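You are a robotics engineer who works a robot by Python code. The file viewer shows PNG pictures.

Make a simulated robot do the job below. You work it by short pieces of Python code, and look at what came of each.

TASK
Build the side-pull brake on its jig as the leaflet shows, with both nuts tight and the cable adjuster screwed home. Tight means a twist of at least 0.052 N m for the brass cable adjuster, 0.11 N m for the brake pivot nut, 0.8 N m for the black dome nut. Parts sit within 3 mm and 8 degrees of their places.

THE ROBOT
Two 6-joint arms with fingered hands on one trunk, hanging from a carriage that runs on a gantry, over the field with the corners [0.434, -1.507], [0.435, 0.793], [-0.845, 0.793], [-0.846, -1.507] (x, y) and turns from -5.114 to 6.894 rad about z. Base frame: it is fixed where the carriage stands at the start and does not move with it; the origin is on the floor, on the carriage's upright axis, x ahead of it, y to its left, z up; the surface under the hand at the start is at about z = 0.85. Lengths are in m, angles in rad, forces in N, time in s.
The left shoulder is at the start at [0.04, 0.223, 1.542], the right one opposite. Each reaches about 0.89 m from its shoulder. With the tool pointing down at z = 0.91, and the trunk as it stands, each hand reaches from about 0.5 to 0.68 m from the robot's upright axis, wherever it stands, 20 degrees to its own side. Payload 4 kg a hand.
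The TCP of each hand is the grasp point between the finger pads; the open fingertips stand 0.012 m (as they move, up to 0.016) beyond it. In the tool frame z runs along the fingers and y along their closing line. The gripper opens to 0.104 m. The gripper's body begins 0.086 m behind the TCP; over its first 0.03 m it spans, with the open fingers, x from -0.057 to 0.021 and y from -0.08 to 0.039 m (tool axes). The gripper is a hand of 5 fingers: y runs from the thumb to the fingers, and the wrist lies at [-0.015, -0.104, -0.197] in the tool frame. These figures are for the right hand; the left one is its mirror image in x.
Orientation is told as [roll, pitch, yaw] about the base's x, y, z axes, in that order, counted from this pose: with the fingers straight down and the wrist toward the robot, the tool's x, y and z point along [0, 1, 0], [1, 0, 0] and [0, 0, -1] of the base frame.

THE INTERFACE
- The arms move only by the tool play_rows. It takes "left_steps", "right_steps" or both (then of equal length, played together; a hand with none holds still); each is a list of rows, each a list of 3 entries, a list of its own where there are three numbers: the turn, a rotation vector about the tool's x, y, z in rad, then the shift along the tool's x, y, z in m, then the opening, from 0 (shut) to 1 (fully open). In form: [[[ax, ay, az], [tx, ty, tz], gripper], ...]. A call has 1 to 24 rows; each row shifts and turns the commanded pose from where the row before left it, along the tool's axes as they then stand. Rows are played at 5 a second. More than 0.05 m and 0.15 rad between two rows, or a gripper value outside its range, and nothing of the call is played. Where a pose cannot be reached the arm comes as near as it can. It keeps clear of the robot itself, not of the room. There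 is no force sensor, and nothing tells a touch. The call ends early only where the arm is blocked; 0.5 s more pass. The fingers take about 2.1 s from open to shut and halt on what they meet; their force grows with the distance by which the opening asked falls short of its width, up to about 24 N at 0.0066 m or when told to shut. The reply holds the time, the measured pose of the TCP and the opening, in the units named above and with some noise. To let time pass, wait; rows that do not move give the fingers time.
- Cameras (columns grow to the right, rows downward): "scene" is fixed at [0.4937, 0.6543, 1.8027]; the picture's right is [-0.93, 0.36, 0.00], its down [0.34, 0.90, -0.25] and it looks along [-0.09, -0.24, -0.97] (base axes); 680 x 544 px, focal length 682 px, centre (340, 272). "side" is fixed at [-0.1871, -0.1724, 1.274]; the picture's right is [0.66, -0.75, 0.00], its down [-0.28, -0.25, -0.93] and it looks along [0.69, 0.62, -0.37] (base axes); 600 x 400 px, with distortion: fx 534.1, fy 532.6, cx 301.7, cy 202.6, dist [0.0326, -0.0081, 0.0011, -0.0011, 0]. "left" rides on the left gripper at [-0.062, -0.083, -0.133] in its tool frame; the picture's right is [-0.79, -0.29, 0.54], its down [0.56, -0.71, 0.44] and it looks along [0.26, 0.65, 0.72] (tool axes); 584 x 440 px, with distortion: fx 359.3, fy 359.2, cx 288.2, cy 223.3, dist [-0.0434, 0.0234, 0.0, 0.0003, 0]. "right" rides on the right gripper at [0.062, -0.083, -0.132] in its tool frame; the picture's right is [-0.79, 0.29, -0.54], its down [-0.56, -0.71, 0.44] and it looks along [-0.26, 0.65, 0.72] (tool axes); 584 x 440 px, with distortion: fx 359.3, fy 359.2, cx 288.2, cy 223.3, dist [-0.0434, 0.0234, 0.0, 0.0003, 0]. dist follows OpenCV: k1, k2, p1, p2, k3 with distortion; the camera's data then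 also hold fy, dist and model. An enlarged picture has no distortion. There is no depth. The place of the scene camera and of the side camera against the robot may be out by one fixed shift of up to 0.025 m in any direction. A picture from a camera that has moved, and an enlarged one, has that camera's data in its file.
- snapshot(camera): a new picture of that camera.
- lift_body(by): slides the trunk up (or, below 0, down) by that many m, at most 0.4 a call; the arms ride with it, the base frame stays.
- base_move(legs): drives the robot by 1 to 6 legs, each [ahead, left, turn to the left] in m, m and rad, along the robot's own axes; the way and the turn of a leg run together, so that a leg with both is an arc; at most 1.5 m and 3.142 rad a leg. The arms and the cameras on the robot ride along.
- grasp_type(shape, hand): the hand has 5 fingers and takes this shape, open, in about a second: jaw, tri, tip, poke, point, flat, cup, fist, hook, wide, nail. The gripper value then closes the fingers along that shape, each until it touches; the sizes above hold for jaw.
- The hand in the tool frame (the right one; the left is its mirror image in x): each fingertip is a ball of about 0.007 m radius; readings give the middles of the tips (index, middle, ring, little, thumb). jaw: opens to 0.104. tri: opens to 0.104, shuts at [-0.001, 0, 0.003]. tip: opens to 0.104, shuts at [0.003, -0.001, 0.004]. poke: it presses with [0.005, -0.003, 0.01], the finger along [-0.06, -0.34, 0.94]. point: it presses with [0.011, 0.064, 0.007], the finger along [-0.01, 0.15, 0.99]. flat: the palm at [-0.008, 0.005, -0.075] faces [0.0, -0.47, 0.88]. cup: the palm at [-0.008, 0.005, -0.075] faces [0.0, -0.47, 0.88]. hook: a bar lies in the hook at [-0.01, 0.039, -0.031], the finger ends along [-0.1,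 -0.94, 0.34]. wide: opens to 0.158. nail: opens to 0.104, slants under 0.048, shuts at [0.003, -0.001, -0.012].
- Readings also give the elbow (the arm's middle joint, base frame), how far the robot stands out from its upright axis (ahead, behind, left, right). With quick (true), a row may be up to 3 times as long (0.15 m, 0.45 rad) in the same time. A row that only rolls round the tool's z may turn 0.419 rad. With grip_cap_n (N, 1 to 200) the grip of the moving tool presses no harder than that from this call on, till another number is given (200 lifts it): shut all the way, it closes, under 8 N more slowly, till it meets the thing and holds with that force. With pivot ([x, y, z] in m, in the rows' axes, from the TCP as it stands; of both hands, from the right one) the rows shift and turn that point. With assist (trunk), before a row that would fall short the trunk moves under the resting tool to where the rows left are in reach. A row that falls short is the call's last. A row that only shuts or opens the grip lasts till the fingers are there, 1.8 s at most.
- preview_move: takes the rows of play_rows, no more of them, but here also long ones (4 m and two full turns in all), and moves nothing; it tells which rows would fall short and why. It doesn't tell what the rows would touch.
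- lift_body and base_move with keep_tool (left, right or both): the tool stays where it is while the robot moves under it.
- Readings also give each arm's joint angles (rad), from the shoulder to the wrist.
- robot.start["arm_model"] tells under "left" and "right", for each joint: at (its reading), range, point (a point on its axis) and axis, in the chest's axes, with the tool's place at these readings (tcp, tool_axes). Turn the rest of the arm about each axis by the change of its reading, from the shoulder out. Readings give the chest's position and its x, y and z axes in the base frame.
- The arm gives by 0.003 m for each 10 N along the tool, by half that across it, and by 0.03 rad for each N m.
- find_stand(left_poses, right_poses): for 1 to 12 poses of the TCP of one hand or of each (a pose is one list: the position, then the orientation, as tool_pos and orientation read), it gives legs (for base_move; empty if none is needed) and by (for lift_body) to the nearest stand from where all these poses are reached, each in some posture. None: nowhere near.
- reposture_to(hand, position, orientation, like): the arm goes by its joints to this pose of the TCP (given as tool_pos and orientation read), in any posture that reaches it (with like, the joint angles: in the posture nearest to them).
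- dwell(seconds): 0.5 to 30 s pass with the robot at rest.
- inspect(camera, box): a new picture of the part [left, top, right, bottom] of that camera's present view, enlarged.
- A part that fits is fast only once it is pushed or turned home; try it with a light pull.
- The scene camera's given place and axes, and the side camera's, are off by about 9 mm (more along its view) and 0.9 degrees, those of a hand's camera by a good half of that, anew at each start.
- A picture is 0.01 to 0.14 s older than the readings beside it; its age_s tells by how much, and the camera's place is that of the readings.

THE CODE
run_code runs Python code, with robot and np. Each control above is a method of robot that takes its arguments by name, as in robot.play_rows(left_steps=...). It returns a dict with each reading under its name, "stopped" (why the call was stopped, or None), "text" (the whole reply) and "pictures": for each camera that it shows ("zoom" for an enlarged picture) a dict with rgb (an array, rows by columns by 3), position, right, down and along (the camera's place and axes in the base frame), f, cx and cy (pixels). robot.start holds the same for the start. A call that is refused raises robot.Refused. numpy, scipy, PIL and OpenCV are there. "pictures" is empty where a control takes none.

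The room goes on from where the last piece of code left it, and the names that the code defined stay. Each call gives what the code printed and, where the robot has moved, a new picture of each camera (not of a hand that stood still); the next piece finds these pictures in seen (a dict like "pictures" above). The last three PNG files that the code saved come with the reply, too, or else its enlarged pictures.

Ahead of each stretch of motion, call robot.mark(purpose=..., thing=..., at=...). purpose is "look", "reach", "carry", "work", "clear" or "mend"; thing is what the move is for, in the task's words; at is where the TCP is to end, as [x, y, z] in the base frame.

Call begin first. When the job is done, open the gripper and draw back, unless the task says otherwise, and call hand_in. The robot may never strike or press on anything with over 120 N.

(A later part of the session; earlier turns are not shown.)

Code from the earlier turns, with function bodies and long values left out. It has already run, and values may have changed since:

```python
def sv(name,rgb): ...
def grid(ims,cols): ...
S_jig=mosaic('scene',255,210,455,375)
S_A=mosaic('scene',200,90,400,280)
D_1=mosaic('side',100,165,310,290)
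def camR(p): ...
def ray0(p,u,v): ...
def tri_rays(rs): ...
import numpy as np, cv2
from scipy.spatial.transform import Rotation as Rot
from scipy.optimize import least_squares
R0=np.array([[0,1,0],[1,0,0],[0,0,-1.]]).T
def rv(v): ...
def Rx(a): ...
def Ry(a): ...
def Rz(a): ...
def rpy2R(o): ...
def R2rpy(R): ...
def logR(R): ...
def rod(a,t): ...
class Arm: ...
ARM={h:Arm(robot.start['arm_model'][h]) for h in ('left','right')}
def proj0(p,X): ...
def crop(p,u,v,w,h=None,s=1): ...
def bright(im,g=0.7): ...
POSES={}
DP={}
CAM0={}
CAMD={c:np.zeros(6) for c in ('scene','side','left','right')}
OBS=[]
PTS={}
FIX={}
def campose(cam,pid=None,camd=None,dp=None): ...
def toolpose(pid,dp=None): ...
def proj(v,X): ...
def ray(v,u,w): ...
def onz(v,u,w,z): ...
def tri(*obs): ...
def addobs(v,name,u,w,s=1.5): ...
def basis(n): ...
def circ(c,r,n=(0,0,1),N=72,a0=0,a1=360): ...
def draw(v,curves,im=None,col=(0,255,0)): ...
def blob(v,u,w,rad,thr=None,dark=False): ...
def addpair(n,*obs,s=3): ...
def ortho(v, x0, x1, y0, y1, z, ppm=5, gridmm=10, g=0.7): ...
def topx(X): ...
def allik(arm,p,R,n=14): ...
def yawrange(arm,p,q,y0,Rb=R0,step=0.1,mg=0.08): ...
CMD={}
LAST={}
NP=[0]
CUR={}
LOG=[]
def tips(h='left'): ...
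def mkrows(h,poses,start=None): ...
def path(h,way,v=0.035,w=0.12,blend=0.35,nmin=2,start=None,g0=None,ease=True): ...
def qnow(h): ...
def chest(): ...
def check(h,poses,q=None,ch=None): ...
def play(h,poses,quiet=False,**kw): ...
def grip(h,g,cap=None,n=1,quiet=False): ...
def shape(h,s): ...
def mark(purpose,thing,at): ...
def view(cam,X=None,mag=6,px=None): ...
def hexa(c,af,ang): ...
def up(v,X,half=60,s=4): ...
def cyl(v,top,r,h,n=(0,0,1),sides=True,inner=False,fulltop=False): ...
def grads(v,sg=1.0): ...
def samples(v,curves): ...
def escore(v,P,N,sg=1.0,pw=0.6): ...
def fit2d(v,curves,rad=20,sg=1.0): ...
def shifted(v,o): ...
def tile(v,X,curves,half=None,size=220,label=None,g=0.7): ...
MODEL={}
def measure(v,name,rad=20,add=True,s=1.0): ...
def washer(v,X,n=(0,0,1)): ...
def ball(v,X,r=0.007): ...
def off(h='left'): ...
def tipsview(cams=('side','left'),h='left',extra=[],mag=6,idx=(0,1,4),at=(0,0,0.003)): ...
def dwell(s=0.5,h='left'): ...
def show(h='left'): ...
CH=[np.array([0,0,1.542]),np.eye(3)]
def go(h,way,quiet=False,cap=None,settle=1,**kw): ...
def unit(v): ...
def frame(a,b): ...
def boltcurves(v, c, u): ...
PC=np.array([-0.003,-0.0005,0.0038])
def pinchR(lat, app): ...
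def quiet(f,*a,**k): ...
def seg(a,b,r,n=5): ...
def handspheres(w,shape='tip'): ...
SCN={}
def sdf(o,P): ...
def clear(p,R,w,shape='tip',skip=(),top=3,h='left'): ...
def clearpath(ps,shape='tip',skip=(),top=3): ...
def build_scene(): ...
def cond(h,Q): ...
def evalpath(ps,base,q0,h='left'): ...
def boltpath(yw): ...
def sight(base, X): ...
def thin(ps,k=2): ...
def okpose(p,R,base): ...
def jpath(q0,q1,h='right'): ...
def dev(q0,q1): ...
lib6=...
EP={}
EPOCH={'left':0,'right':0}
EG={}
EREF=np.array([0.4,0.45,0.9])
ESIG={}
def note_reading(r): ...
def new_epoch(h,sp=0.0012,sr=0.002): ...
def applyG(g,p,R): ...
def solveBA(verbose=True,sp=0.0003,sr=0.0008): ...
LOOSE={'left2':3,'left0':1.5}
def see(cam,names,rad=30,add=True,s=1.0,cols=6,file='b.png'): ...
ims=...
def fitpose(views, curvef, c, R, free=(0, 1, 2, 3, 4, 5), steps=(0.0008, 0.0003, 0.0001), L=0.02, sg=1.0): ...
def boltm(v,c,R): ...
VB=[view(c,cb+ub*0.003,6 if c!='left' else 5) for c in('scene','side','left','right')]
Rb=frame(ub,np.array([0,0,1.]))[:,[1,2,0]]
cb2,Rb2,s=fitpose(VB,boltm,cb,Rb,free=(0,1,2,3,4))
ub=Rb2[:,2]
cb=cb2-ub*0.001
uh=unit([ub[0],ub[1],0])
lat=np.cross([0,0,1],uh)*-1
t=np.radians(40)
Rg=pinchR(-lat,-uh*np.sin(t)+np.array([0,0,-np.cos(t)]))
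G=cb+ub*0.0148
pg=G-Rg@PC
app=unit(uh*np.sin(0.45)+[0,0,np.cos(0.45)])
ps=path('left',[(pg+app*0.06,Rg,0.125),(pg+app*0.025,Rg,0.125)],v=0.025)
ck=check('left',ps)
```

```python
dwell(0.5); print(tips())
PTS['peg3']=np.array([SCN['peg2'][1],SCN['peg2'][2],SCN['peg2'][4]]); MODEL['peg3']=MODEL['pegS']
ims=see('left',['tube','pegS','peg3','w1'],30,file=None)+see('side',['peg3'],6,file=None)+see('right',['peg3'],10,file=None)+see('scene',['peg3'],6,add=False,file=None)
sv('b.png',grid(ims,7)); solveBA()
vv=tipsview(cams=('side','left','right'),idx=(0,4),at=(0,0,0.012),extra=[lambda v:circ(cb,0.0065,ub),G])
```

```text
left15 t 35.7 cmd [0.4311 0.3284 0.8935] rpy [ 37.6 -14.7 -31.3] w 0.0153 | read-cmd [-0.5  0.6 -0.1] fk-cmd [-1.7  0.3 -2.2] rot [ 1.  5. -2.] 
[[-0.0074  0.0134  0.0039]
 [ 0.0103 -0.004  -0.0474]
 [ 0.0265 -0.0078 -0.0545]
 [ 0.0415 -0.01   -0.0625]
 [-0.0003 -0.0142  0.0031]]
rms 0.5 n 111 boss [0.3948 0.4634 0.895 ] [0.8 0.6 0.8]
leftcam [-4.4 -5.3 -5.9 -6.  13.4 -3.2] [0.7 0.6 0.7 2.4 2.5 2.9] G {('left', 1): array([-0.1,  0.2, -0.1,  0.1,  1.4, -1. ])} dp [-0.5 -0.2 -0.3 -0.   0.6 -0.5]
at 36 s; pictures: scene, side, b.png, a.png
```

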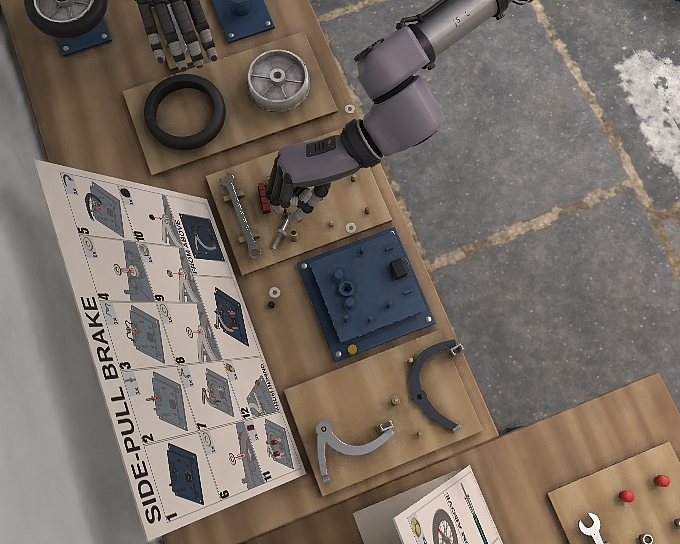

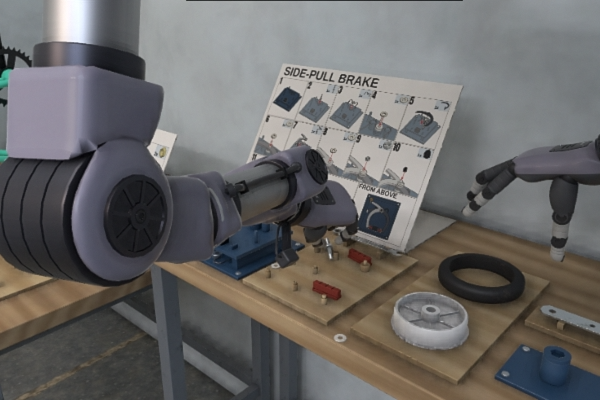

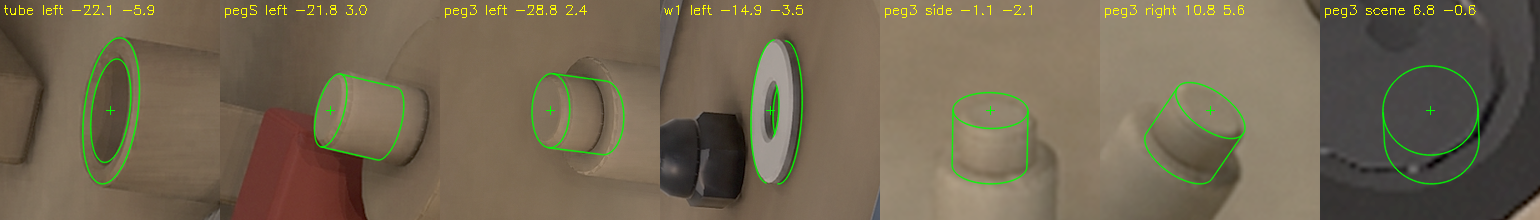

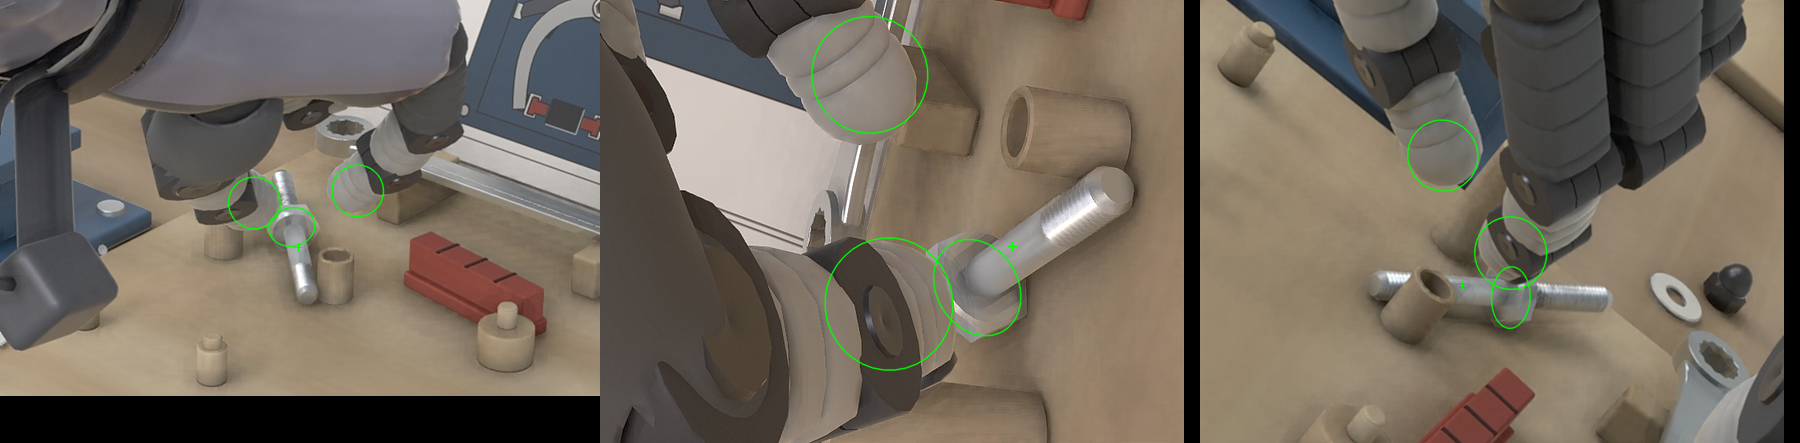

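```python
VB=[view(c,cb,6 if c!='left' else 5) for c in('side','right')]
cb2,Rb2,s=fitpose(VB,boltm,cb2,Rb2,free=(0,1)); ub=Rb2[:,2]; cb=cb2-ub*0.001; print(cb,PTS['w2'],PTS['tube'],PTS['tubeT'])
G=cb+ub*0.0146; G[2]=0.8659; pg=G-Rg@PC-DP[CUR['left']][:3]
mark('mend','brake centre bolt',pg)
go('left',[(pg,Rg,0.125)],v=0.006,settle=3); print(tips())
vv=tipsview(cams=('side','left','right'),idx=(0,4),at=(0,0,0.004),extra=[G])
```

```text
[0.4501 0.3463 0.8652] [0.3513 0.3737 0.8603] [0.4339 0.3186 0.8716] [0.4341 0.3585 0.8865]
left16 t 38.2 cmd [0.4398 0.3366 0.871 ] rpy [ 38.  -14.8 -31.2] w 0.0148 | read-cmd [-0.6 -1.4  2.1] fk-cmd [-0.7 -0.7  0.9] rot [ 6. -1.  1.] 
[[-0.0074  0.0134  0.0039]
 [ 0.0103 -0.004  -0.0474]
 [ 0.0265 -0.0078 -0.0545]
 [ 0.0415 -0.01   -0.0625]
 [ 0.0004 -0.0126  0.0035]]
at 38 s; pictures: scene, left, side, a.png
```

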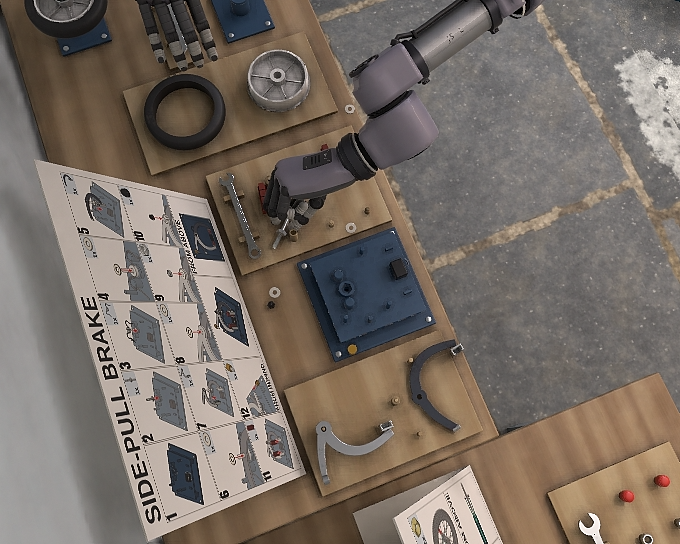

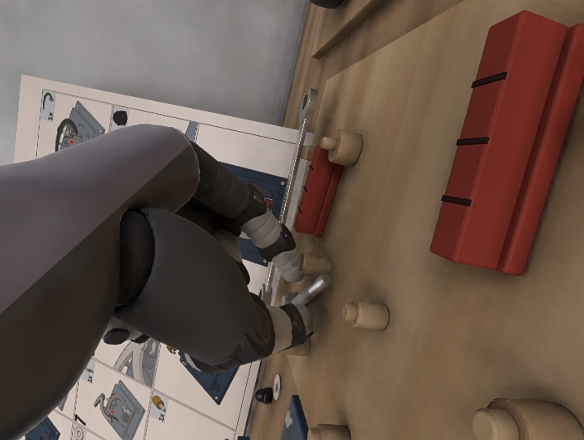

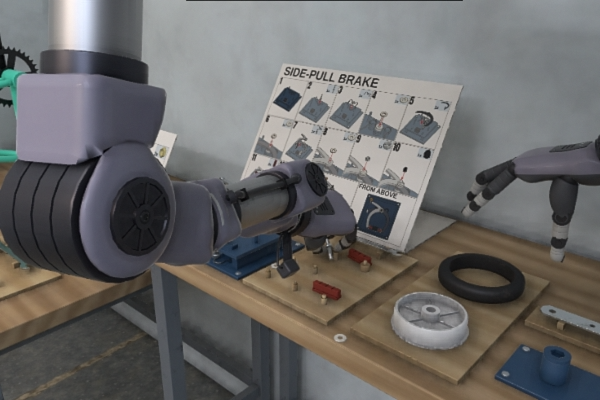

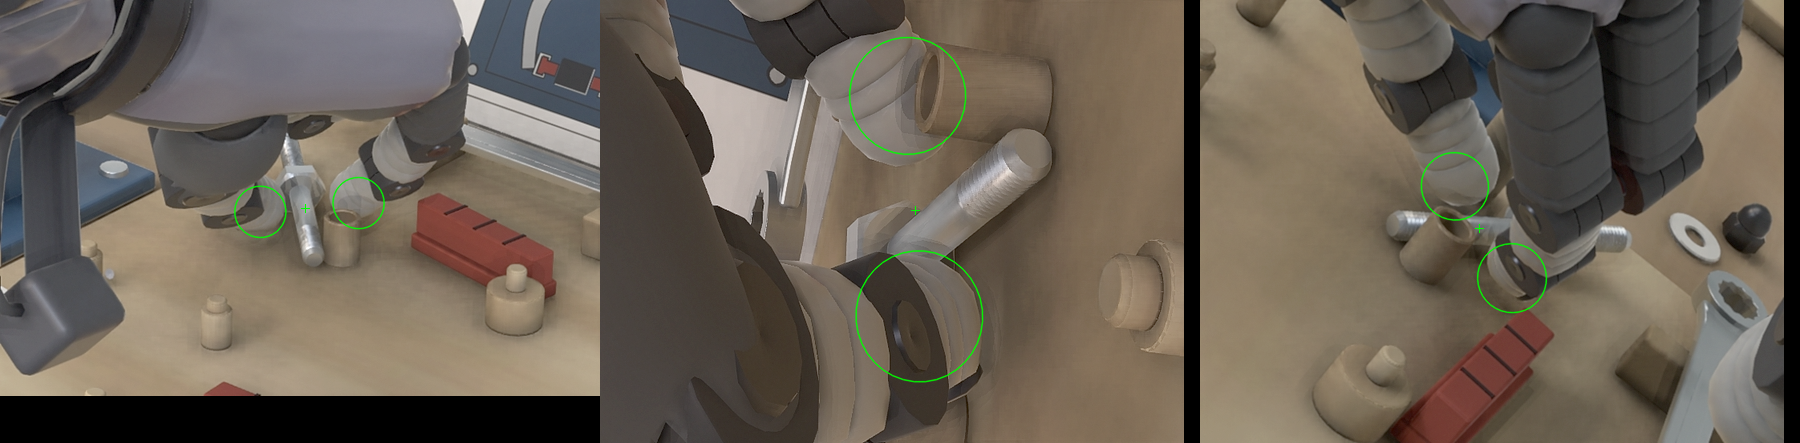

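```python
def locate(names,h='left',rad=40,sp=0.002,sr=0.006,file='b.png'):
    # pose of the hand now, from known points only
    pid=CUR[h]; ob=[]; ims=[]; DP[pid]=np.zeros(6)
    for k in names:
        v=view(h,PTS[k]); cs=MODEL[k](v,PTS[k]); o,sc=fit2d(v,cs,rad); ob.append((v,k,proj(v,PTS[k])+o))
        ims.append(tile(shifted(v,o),PTS[k],cs,label='%s %.1f %.1f'%(k,*o),size=160))
    def f(x):
        DP[pid]=x; return np.r_[np.concatenate([(proj(v,PTS[k])-q)/1.5 for v,k,q in ob]),x/np.array([sp]*3+[sr]*3)]
    s=least_squares(f,np.zeros(6),x_scale=1e-3,loss='soft_l1'); r=f(s.x)
    if file: sv(file,grid(ims,len(ims)))
    print('dp',(s.x*1000).round(2),'res',r[:2*len(ob)].round(1)); return s.x
locate(['pegS','peg3','tube','w1'])
p,R=toolpose(CUR['left']); T=tips(); print(p+R@T[0],p+R@T[4])
ims=[]
for c,X in (('left',p+R@T[4]),('side',p+R@PC),('right',p+R@PC),('scene',p+R@PC)):
    v=view(c,X,6); ims.append(tile(v,X,[X],half=130 if c=='left' else 95,size=440))
sv('a.png',grid(ims,4))
```

```text
dp [ -1.37  -1.24   2.23  -0.94 -18.15   4.58] res [ 0.2  0.   0.4 -0.1 -1.6  0.   0.2  0. ]
[0.4495 0.3247 0.8695] [0.4299 0.3433 0.8674]
at 38 s; pictures: b.png, a.png
```

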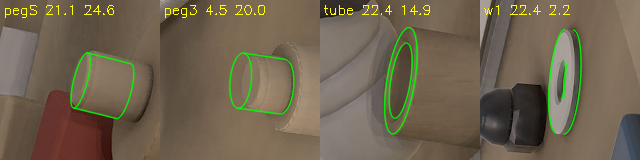

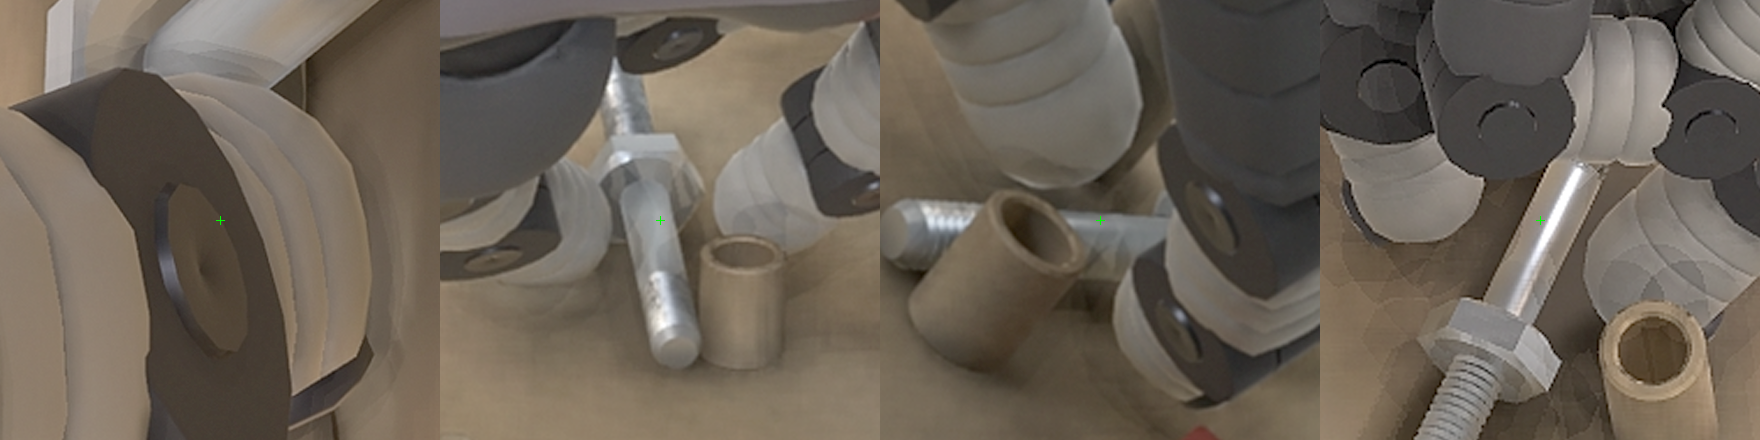

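```python
p,R=CMD['left']; th=np.array([0,-0.0135,0.0032]); ix=np.array([-0.0066,0.0134,0.0039])
print('cmd tips',p+R@th,p+R@ix)
Rn=rv(uh*np.radians(1))@R; sg=1 if (Rn@(ix-th))[2]<(R@(ix-th))[2] else -1
Rn=rv(uh*sg*np.radians(4.5))@R
thw=p+R@th; thw[2]=0.8668; pn=thw-Rn@th
print(pn+Rn@th,pn+Rn@ix,clear(pn,Rn,0.008,skip=('trayA','table')))
mark('mend','brake centre bolt',pn)
go('left',[(pn,Rn,0.125)],v=0.003,w=0.03,settle=1)
grip('left',0,cap=6); dwell(0.5); print(tips())
def pinchviews(X=None,cams=('left','side','right','scene'),half=95,size=440,extra=[],file='a.png'):
    p,R=toolpose(CUR['left']); X=p+R@PC if X is None else X; ims=[]; vv=[]
    for c in cams:
        v=view(c,X,6 if c!='left' or half<=95 else max(2,6*95/half)); vv.append(v)
        cs=[X]
        for e in extra: cs+=e(v) if callable(e) else [e]
        hh=half*2.2*v['f']/2155 if c=='left' else half
        ims.append(tile(v,X,cs,half=hh,size=size))
    sv(file,grid(ims,len(ims))); return vv
vv=pinchviews()
```

```text
cmd tips [0.4302 0.3446 0.8651] [0.451  0.3265 0.8675]
[0.4302 0.3446 0.8668] [0.4511 0.3264 0.8671] [(1.1, 'index', 'padB'), (1.6, 'thumb', 'tubeT'), (3.1, 'index', 'tubeS')]
left17 t 39.5 cmd [0.4401 0.3363 0.8717] rpy [ 39.  -10.7 -31.3] w 0.0148 | read-cmd [ 2.8 -1.   0.7] fk-cmd [ 1.  -0.8  1.5] rot [ 2. -4.  2.] 
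left18 t 40.6 cmd [0.4401 0.3363 0.8717] rpy [ 38.8 -10.7 -31.5] w 0.0 | read-cmd [ 1.6 -1.  -0.3] fk-cmd [ 0.5 -0.7 -0.1] rot [ 1. -3. -1.] 
left19 t 41.1 cmd [0.4401 0.3363 0.8717] rpy [ 39.  -10.8 -31.4] w 0.0 | read-cmd [ 1.3 -1.4  2. ] fk-cmd [ 1.2 -0.8  1.5] rot [ 1. -7.  1.] 
[[-0.0051  0.0006  0.0024]
 [ 0.0094 -0.0035 -0.053 ]
 [ 0.0259 -0.0068 -0.0612]
 [ 0.0416 -0.0098 -0.0656]
 [ 0.0017 -0.004   0.0024]]
at 41 s; pictures: scene, left, side, a.png
```

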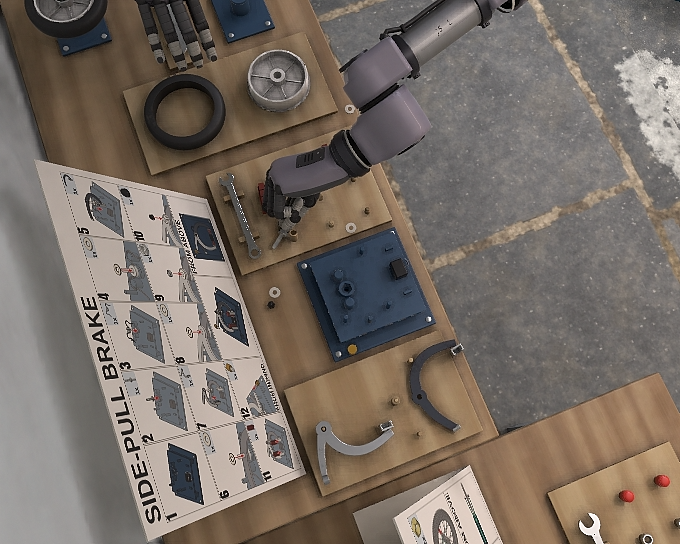

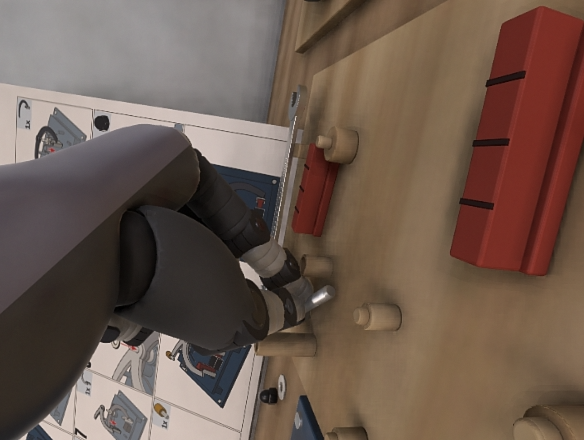

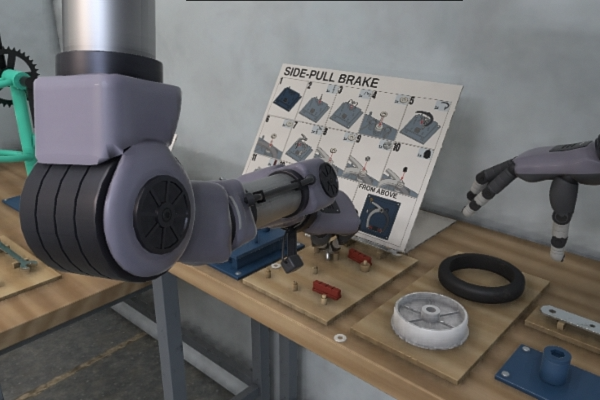

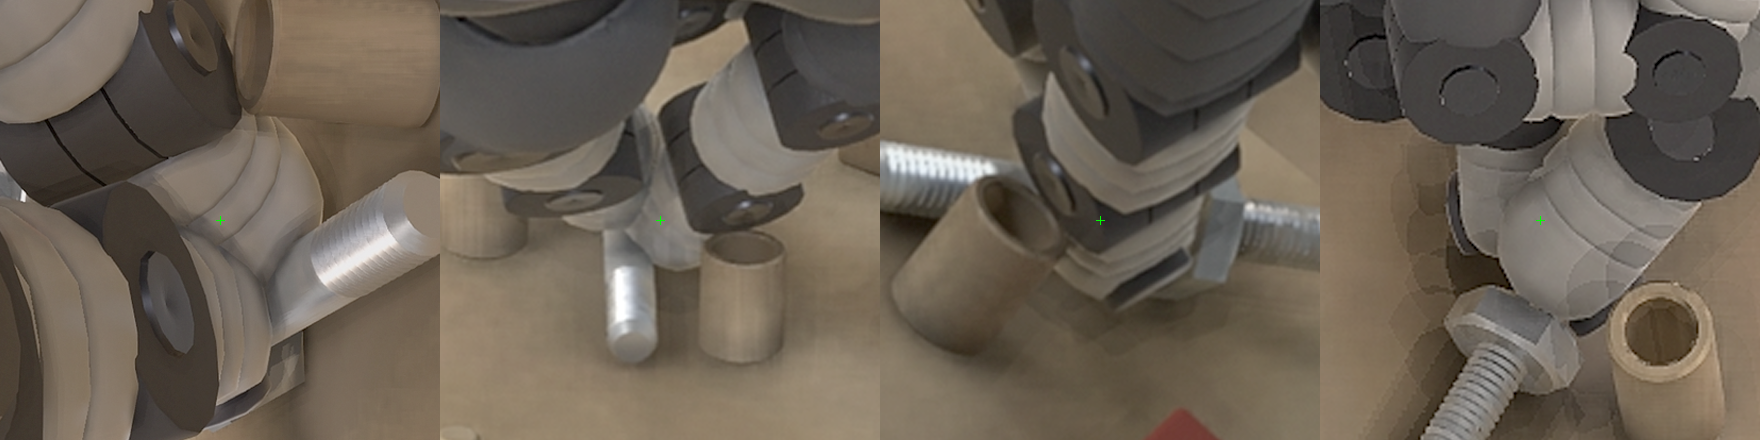

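```python
p,R=CMD['left']
tgt=np.array([0.452,0.350,0.925]); Rn=Rz(np.radians(-30))@R0
mark('mend','brake centre bolt',tgt)
go('left',[(p+[-0.002,-0.002,0.014],R,0),(p+[0,0,0.035],R,0.1),(tgt,Rn,0.15)],v=0.012,settle=0)
shape('left','nail'); print(tips())
ps=path('left',[(None,None,0.16)]); play('left',ps+[ps[-1]]*4); print(tips())
vv=pinchviews(half=150)
```

```text
left20 t 43.7 cmd [0.452 0.35  0.925] rpy [  0.2   0.  -30.1] w 0.0154 | read-cmd [-0.5 -0.6 -0.8] fk-cmd [-0.1  0.1 -1.2] rot [ 3. -2. -2.] 
[[-0.0114  0.0568  0.0037]
 [ 0.0094 -0.0035 -0.0484]
 [ 0.0253 -0.0069 -0.0553]
 [ 0.0426 -0.0105 -0.0618]
 [-0.0003 -0.0577  0.0023]]
left22 t 53.2 cmd [0.452 0.35  0.925] rpy [  0.2  -0.1 -30.1] w 0.0173 | read-cmd [-0.7 -1.  -1.2] fk-cmd [-0.  -0.9 -1.5] rot [ 3. -3. -2.] 
[[-0.0078  0.0153 -0.0125]
 [ 0.0094 -0.004  -0.0472]
 [ 0.0253 -0.0069 -0.0553]
 [ 0.0426 -0.0105 -0.0618]
 [-0.0012 -0.0175 -0.0137]]
at 53 s; pictures: scene, left, side, a.png
```

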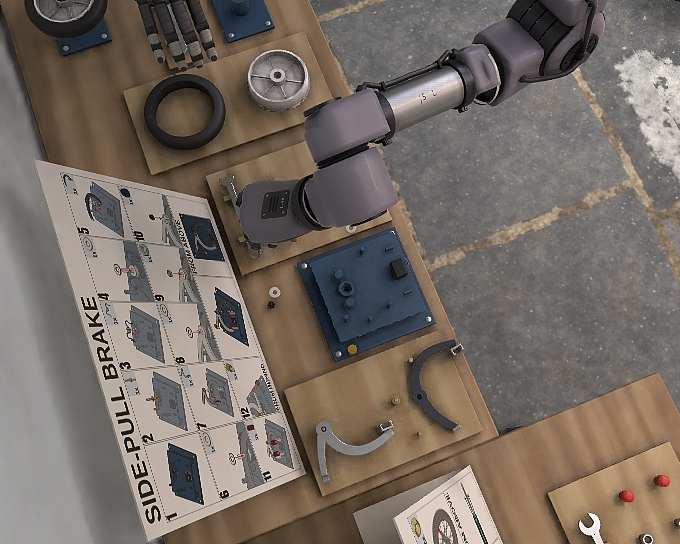

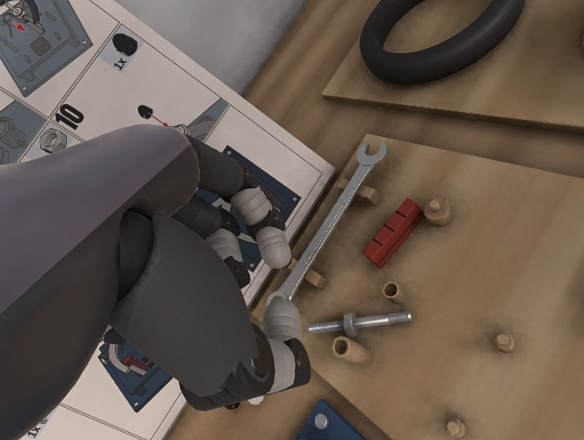

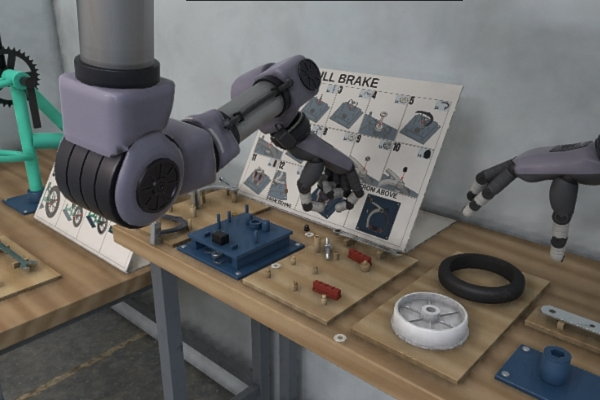

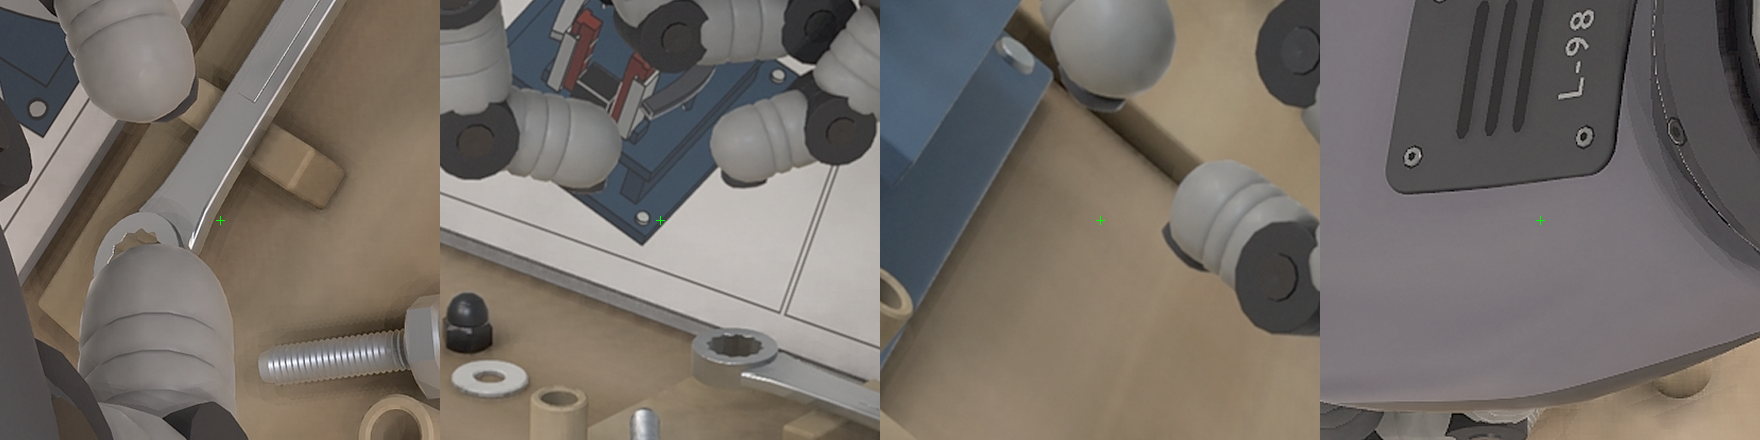

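```python
ims=see('left',['tube','tubeT','pegS','peg3','peg1'],30,file=None); solveBA()
p,R=toolpose(CUR['left']); X=p+R@[-0.004,0,-0.015]
va=view('side',X,8); vb=view('right',X,4); vc=view('left',X,2.2)
sv('a.png',grid([cv2.resize(bright(v['rgb']),None,fx=1.0,fy=1.0) for v in(va,vb,vc)],3))
VB=[view(c,cb+ub*0.003,6 if c!='left' else 4.5) for c in('side','left','right')]
sv('b.png',grid([bright(v['rgb']) for v in VB],3))
```

```text
rms 0.74 n 116 boss [0.3947 0.4633 0.8949] [0.8 0.6 0.7]
leftcam [-4.6 -5.4 -6.4 -5.4 12.9 -3.4] [0.6 0.6 0.7 2.1 2.4 2.7] G {('left', 1): array([-0.2, -0.2,  0.3,  0.4,  2.1, -1.6])} dp [-0.2 -0.5  0.6 -0.   0.4 -1.3]
  big ('left', 'left13e', 'peg1') [ 5.  -3.8]
  big ('left', 'left22', 'tube') [ 0.7 -3.1]
at 53 s; pictures: a.png, b.png
```

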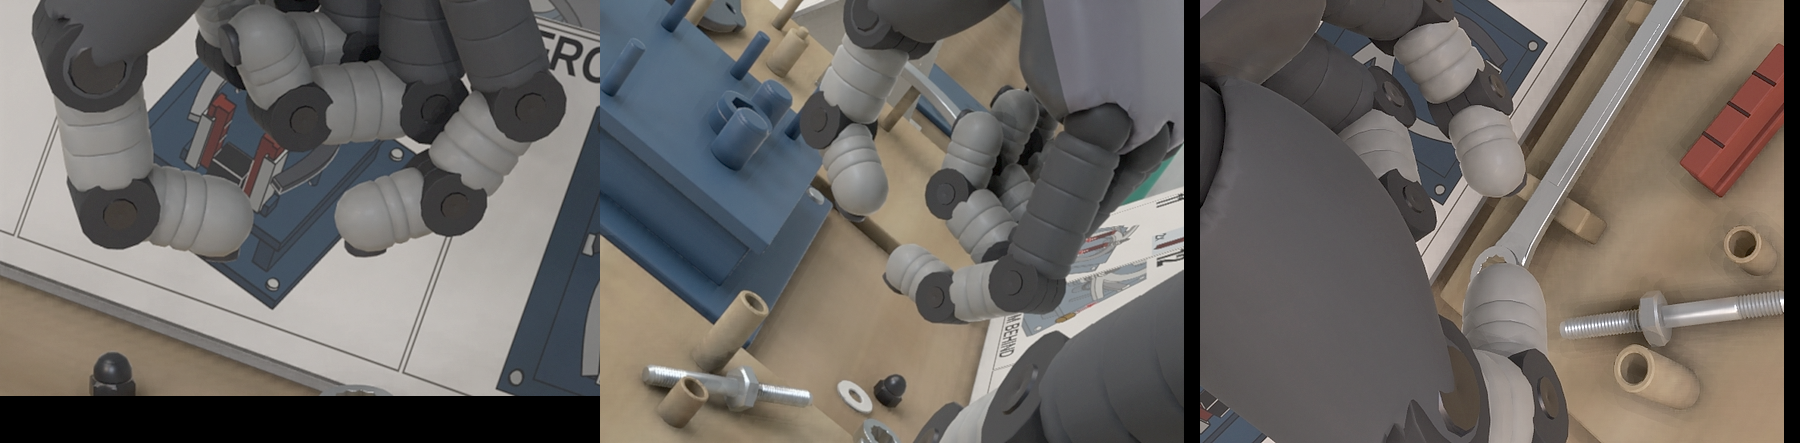

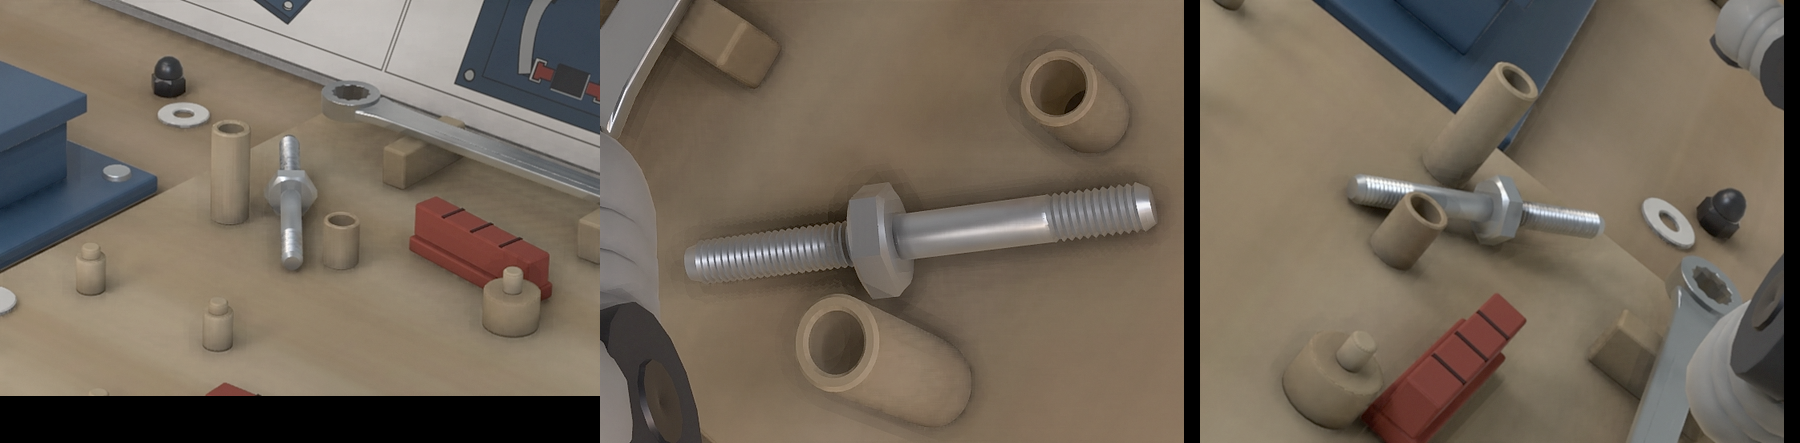

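```python
OBS[:]=[o for o in OBS if o[:3]!=('left','left13e','peg1')]; solveBA()
p,R=toolpose(CUR['left'])
def intool(*o):
    x,e=tri(*o); return (R.T@(x-p)*1000).round(1),e
print('thumb tip',intool((va,215,218),(vb,258,186),(vc,305,298)))
print('index tip',intool((va,368,215),(vb,312,270),(vc,292,165)))
print('thumb joint face',intool((va,120,213),(vb,219,125),(vc,349,391)))
print('index joint face',intool((va,455,205),(vb,334,299),(vc,300,93)))
print('index pip face',intool((va,530,107),(vb,412,287)))
print('thumb nail',intool((va,238,258),(vb,258,220)),'index nail',intool((va,346,250),(vb,285,281),(vc,322,190)))
e1,r1=tri((VB[0],292,261),(VB[1],555,206),(VB[2],157,189)); e2,r2=tri((VB[0],289,142),(VB[1],90,264),(VB[2],400,226)); print(e1,e2,r1,r2,np.linalg.norm(e1-e2))
ub=unit(e1-e2); Rb=frame(ub,np.array([0,0,1.]))[:,[1,2,0]]
cb2,Rb2,s=fitpose(VB,boltm,e1-ub*0.0345,Rb,free=(0,1,2,3,4)); ub=Rb2[:,2]; cb=cb2-ub*0.001; print(cb,ub)
vm=view('left',cb,1.6); im=ortho(vm,0.39,0.52,0.27,0.40,0.865,6,10,0.7)
sv('a.png',grid([im,ortho(S_A,0.39,0.52,0.27,0.40,0.868,6)],2))
```

```text
rms 0.58 n 115 boss [0.3945 0.4629 0.8949] [0.8 0.6 0.7]
leftcam [-5.  -5.3 -6.3 -5.3 13.  -5.1] [0.6 0.6 0.7 2.  2.4 2.8] G {('left', 1): array([-0.1, -0.3,  0.2,  0.9,  1.8, -0.9])} dp [-0.1 -0.6  0.1 -0.1  0.  -0.4]
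thumb tip (array([ -1.9, -17.4, -13.5]), array([0.85, 0.71, 1.08]))
index tip (array([ -6.6,  14.4, -11.8]), array([0.4 , 0.36, 0.08]))
thumb joint face (array([ -5.7, -38.7, -17.6]), array([0.3 , 0.13, 0.23]))
index joint face (array([-15.5,  29. , -15.1]), array([0.96, 0.44, 1.02]))
index pip face (array([-18.6,  44.2, -36.2]), array([0.11, 0.11]))
thumb nail (array([ -1. , -11.8,  -4.7]), array([1.69, 1.69])) index nail (array([-7.3, 10.2, -3.9]), array([0.66, 0.48, 0.5 ]))
[0.4206 0.3244 0.8619] [0.468  0.3643 0.8689] [0.26 0.76 0.84] [0.66 0.19 0.73] 0.06235717485745288
[0.4476 0.3473 0.8659] [-0.7594 -0.64   -0.1172]
at 53 s; pictures: a.png
```

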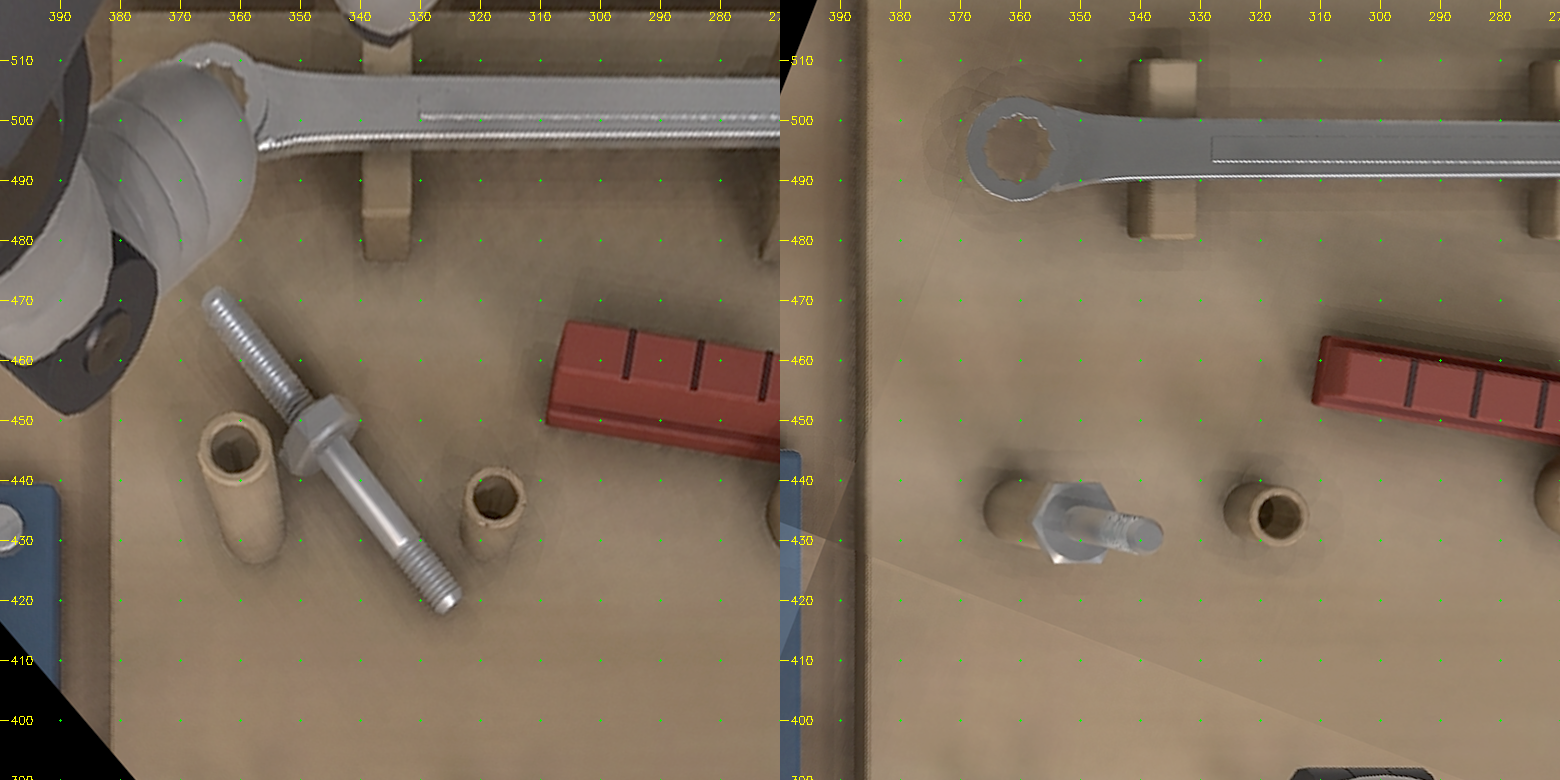

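```python
uh=unit([ub[0],ub[1],0]); az=np.arctan2(-uh[1],-uh[0]); Rk=Rz(az)@R0
end=cb-ub*0.0275
mark('mend','brake centre bolt',end-uh*0.011)
shape('left','poke'); T=tips(); print(T,LAST['left_width'])
pk=T[0].copy()
S0=end-uh*0.011; S0[2]=0.8682
p0=S0-Rk@pk
go('left',[(p0+[0,0,0.04],Rk,1.0),(p0,Rk,1.0)],v=0.012,cap=200,settle=2); print(tips())
locate(['tube','pegS','peg3'],file=None)
vv=pinchviews(X=S0,extra=[lambda v:[ball(v,toolpose(CUR['left'])[0]+toolpose(CUR['left'])[1]@tips()[0])]],half=120)
```

```text
[[-0.0068  0.0046  0.005 ]
 [ 0.0096 -0.0044 -0.0421]
 [ 0.0257 -0.0069 -0.0512]
 [ 0.0416 -0.0085 -0.0553]
 [-0.0126 -0.0005 -0.0365]] 0.0001
left24 t 58.6 cmd [0.469  0.3742 0.8732] rpy [-0.2 -0.3 40.1] w 0.0001 | read-cmd [0.4 0.5 0.3] fk-cmd [ 1.2  0.5 -0.6] rot [ 1. -7. -0.] 
[[-0.0047 -0.0012  0.0026]
 [ 0.01   -0.0048 -0.0473]
 [ 0.0255 -0.008  -0.0547]
 [ 0.0425 -0.01   -0.0621]
 [-0.0058 -0.0029 -0.0412]]
dp [ -1.68  -1.18   4.88   0.04 -71.26   6.03] res [ -0.6 -28.8  -0.2   0.6   0.9   0.3]
at 59 s; pictures: scene, left, side, a.png
```

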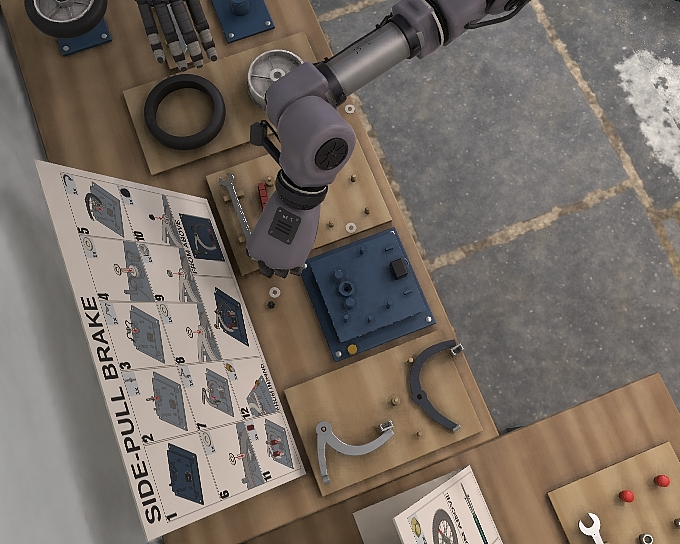

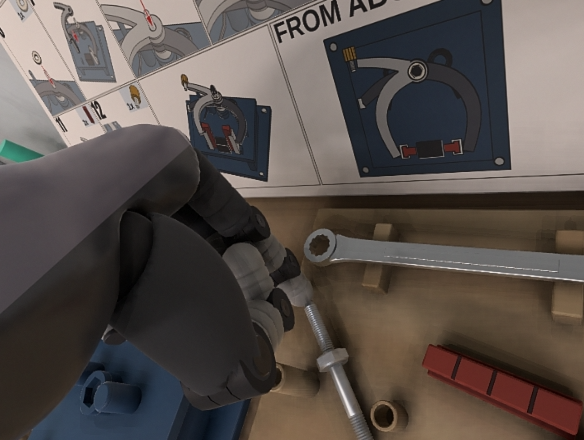

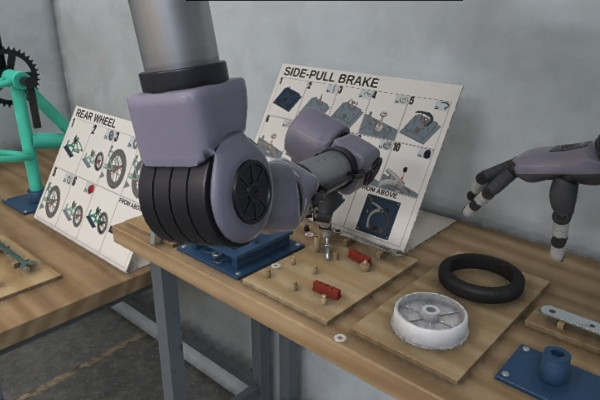

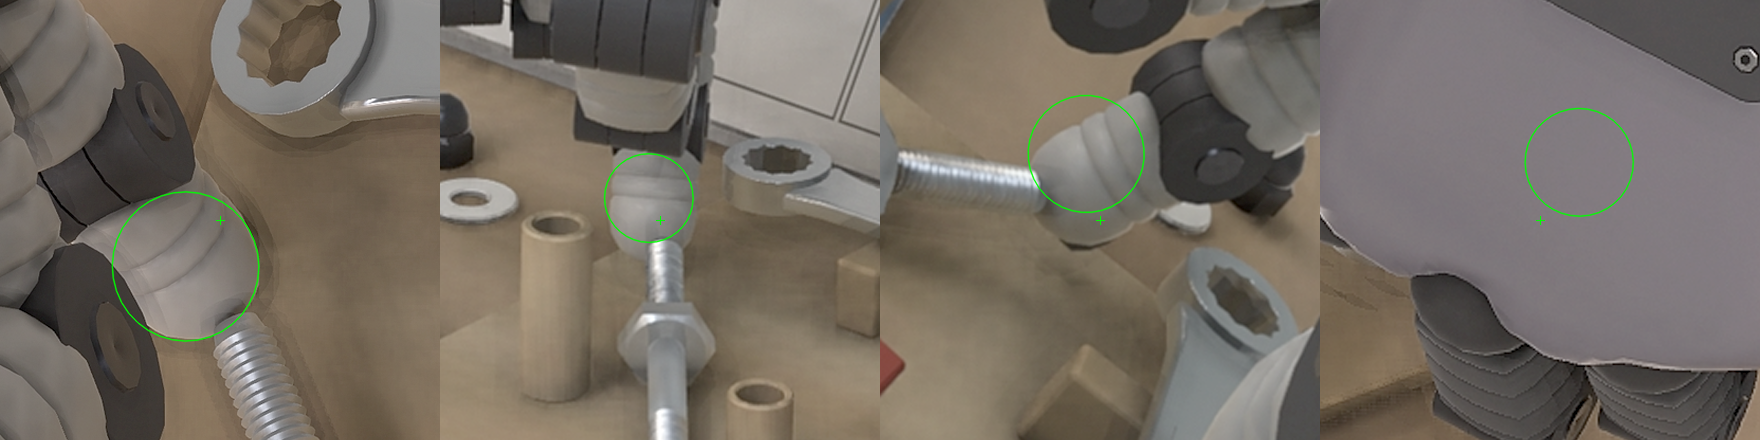

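```python
DP[CUR['left']]=np.zeros(6)
p,R=CMD['left']; lat=np.array([uh[1],-uh[0],0]); lat*=np.sign(lat[1]); print(lat)
p1=p-lat*0.0015+[0,0,-0.0018]+uh*0.001
mark('mend','brake centre bolt',p1+uh*0.024)
go('left',[(p1,R,None),(p1+uh*0.024,R,None)],v=0.004,settle=1)
VB=[view(c,cb+uh*0.025,6 if c!='left' else 2.5) for c in('side','left','right')]
sv('a.png',grid([bright(v['rgb']) for v in VB],3))
```

```text
[-0.6445  0.7646  0.    ]
left25 t 60.7 cmd [0.4508 0.357  0.8714] rpy [-0.2 -0.3 40.1] w 0.0001 | read-cmd [ 1.  -0.8 -1.4] fk-cmd [-0.1 -0.4 -1.3] rot [ 1. -7. -0.]
at 61 s; pictures: scene, left, side, a.png
```

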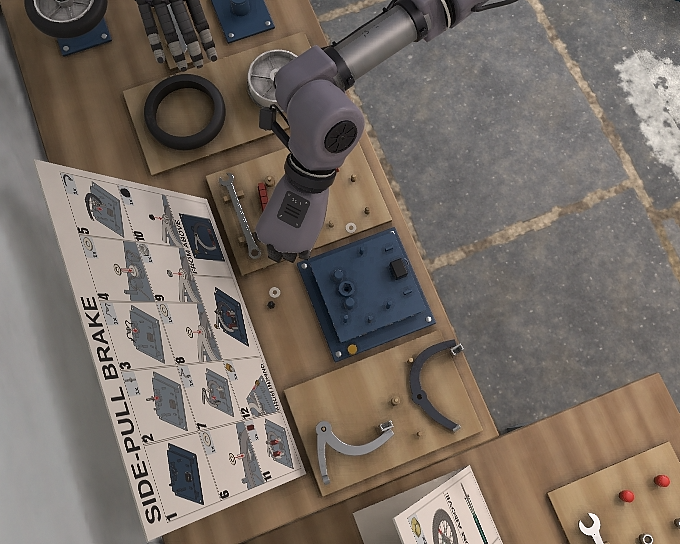

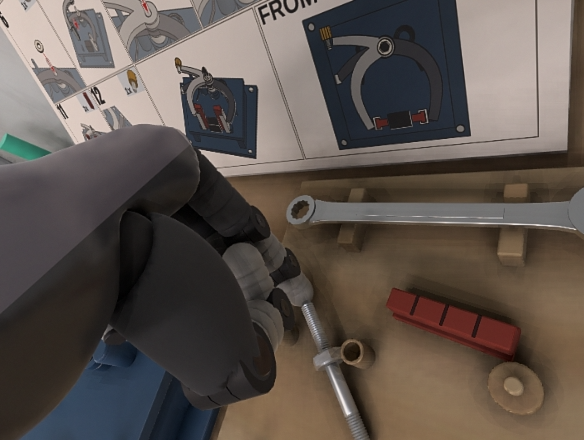

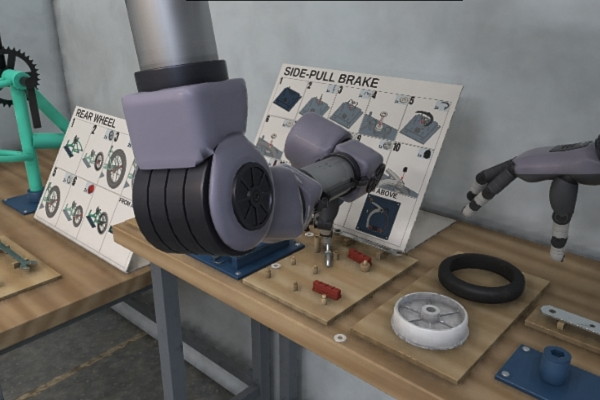

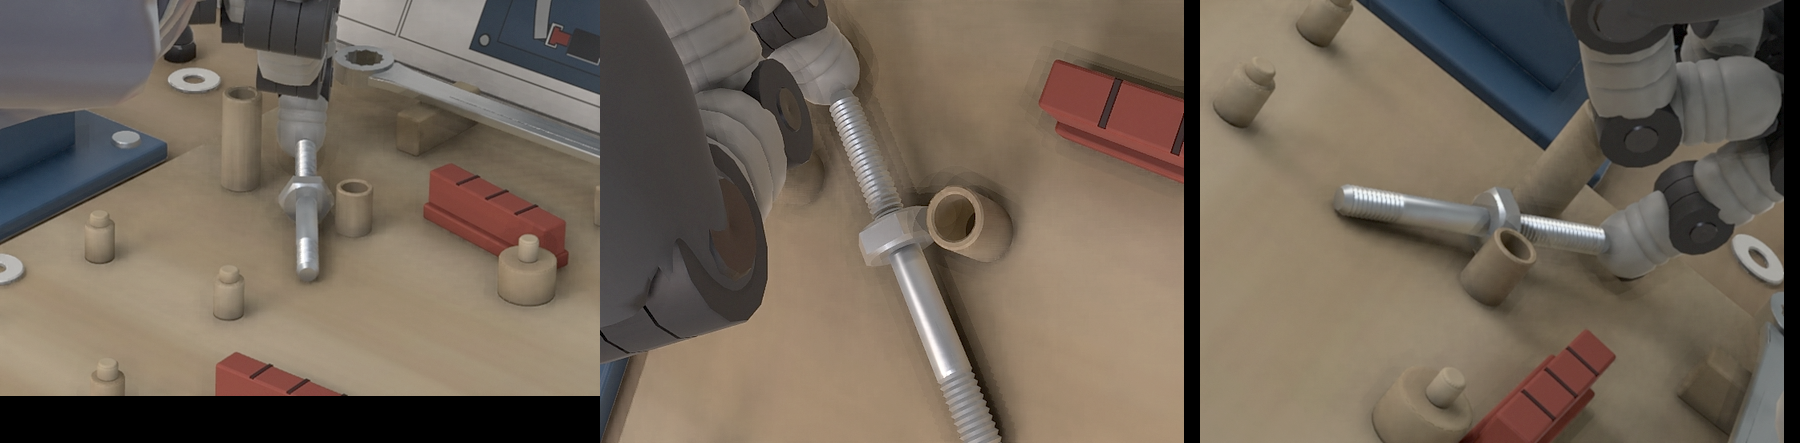

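```python
p,R=CMD['left']; p1=p+uh*0.023
mark('mend','brake centre bolt',p1)
go('left',[(p1,R,None)],v=0.004,settle=0)
go('left',[(p1-uh*0.004+[0,0,0.003],R,None),(p1+uh*0.015+[0,0,0.065],Rz(np.radians(0))@R0,None)],v=0.015,settle=0)
shape('left','tip'); dwell(0.5)
c0=cb+uh*0.05
VB=[view(c,c0,6 if c!='left' else 3.5) for c in('side','left','right')]
sv('a.png',grid([bright(v['rgb']) for v in VB],3))
```

```text
left26 t 61.4 cmd [0.4332 0.3422 0.8714] rpy [-0.2 -0.3 40.1] w 0.0001 | read-cmd [17.  14.1 -0.6] fk-cmd [16.4 13.7 -1.1] rot [ 1. -7. -0.] 
left27 t 63.7 cmd [0.4218 0.3325 0.9364] rpy [ 0.2 -0.1 -0.1] w 0.0001 | read-cmd [17.  13.4 -1.6] fk-cmd [15.9 13.8 -2. ] rot [ 4. -2. -2.] 
left29 t 65.2 cmd [0.4218 0.3325 0.9364] rpy [ 0.1 -0.1  0. ] w 0.1039 | read-cmd [17.  13.4 -1.5] fk-cmd [16.6 13.5 -1.5] rot [ 2. -2.  0.]
at 65 s; pictures: scene, left, side, a.png
```

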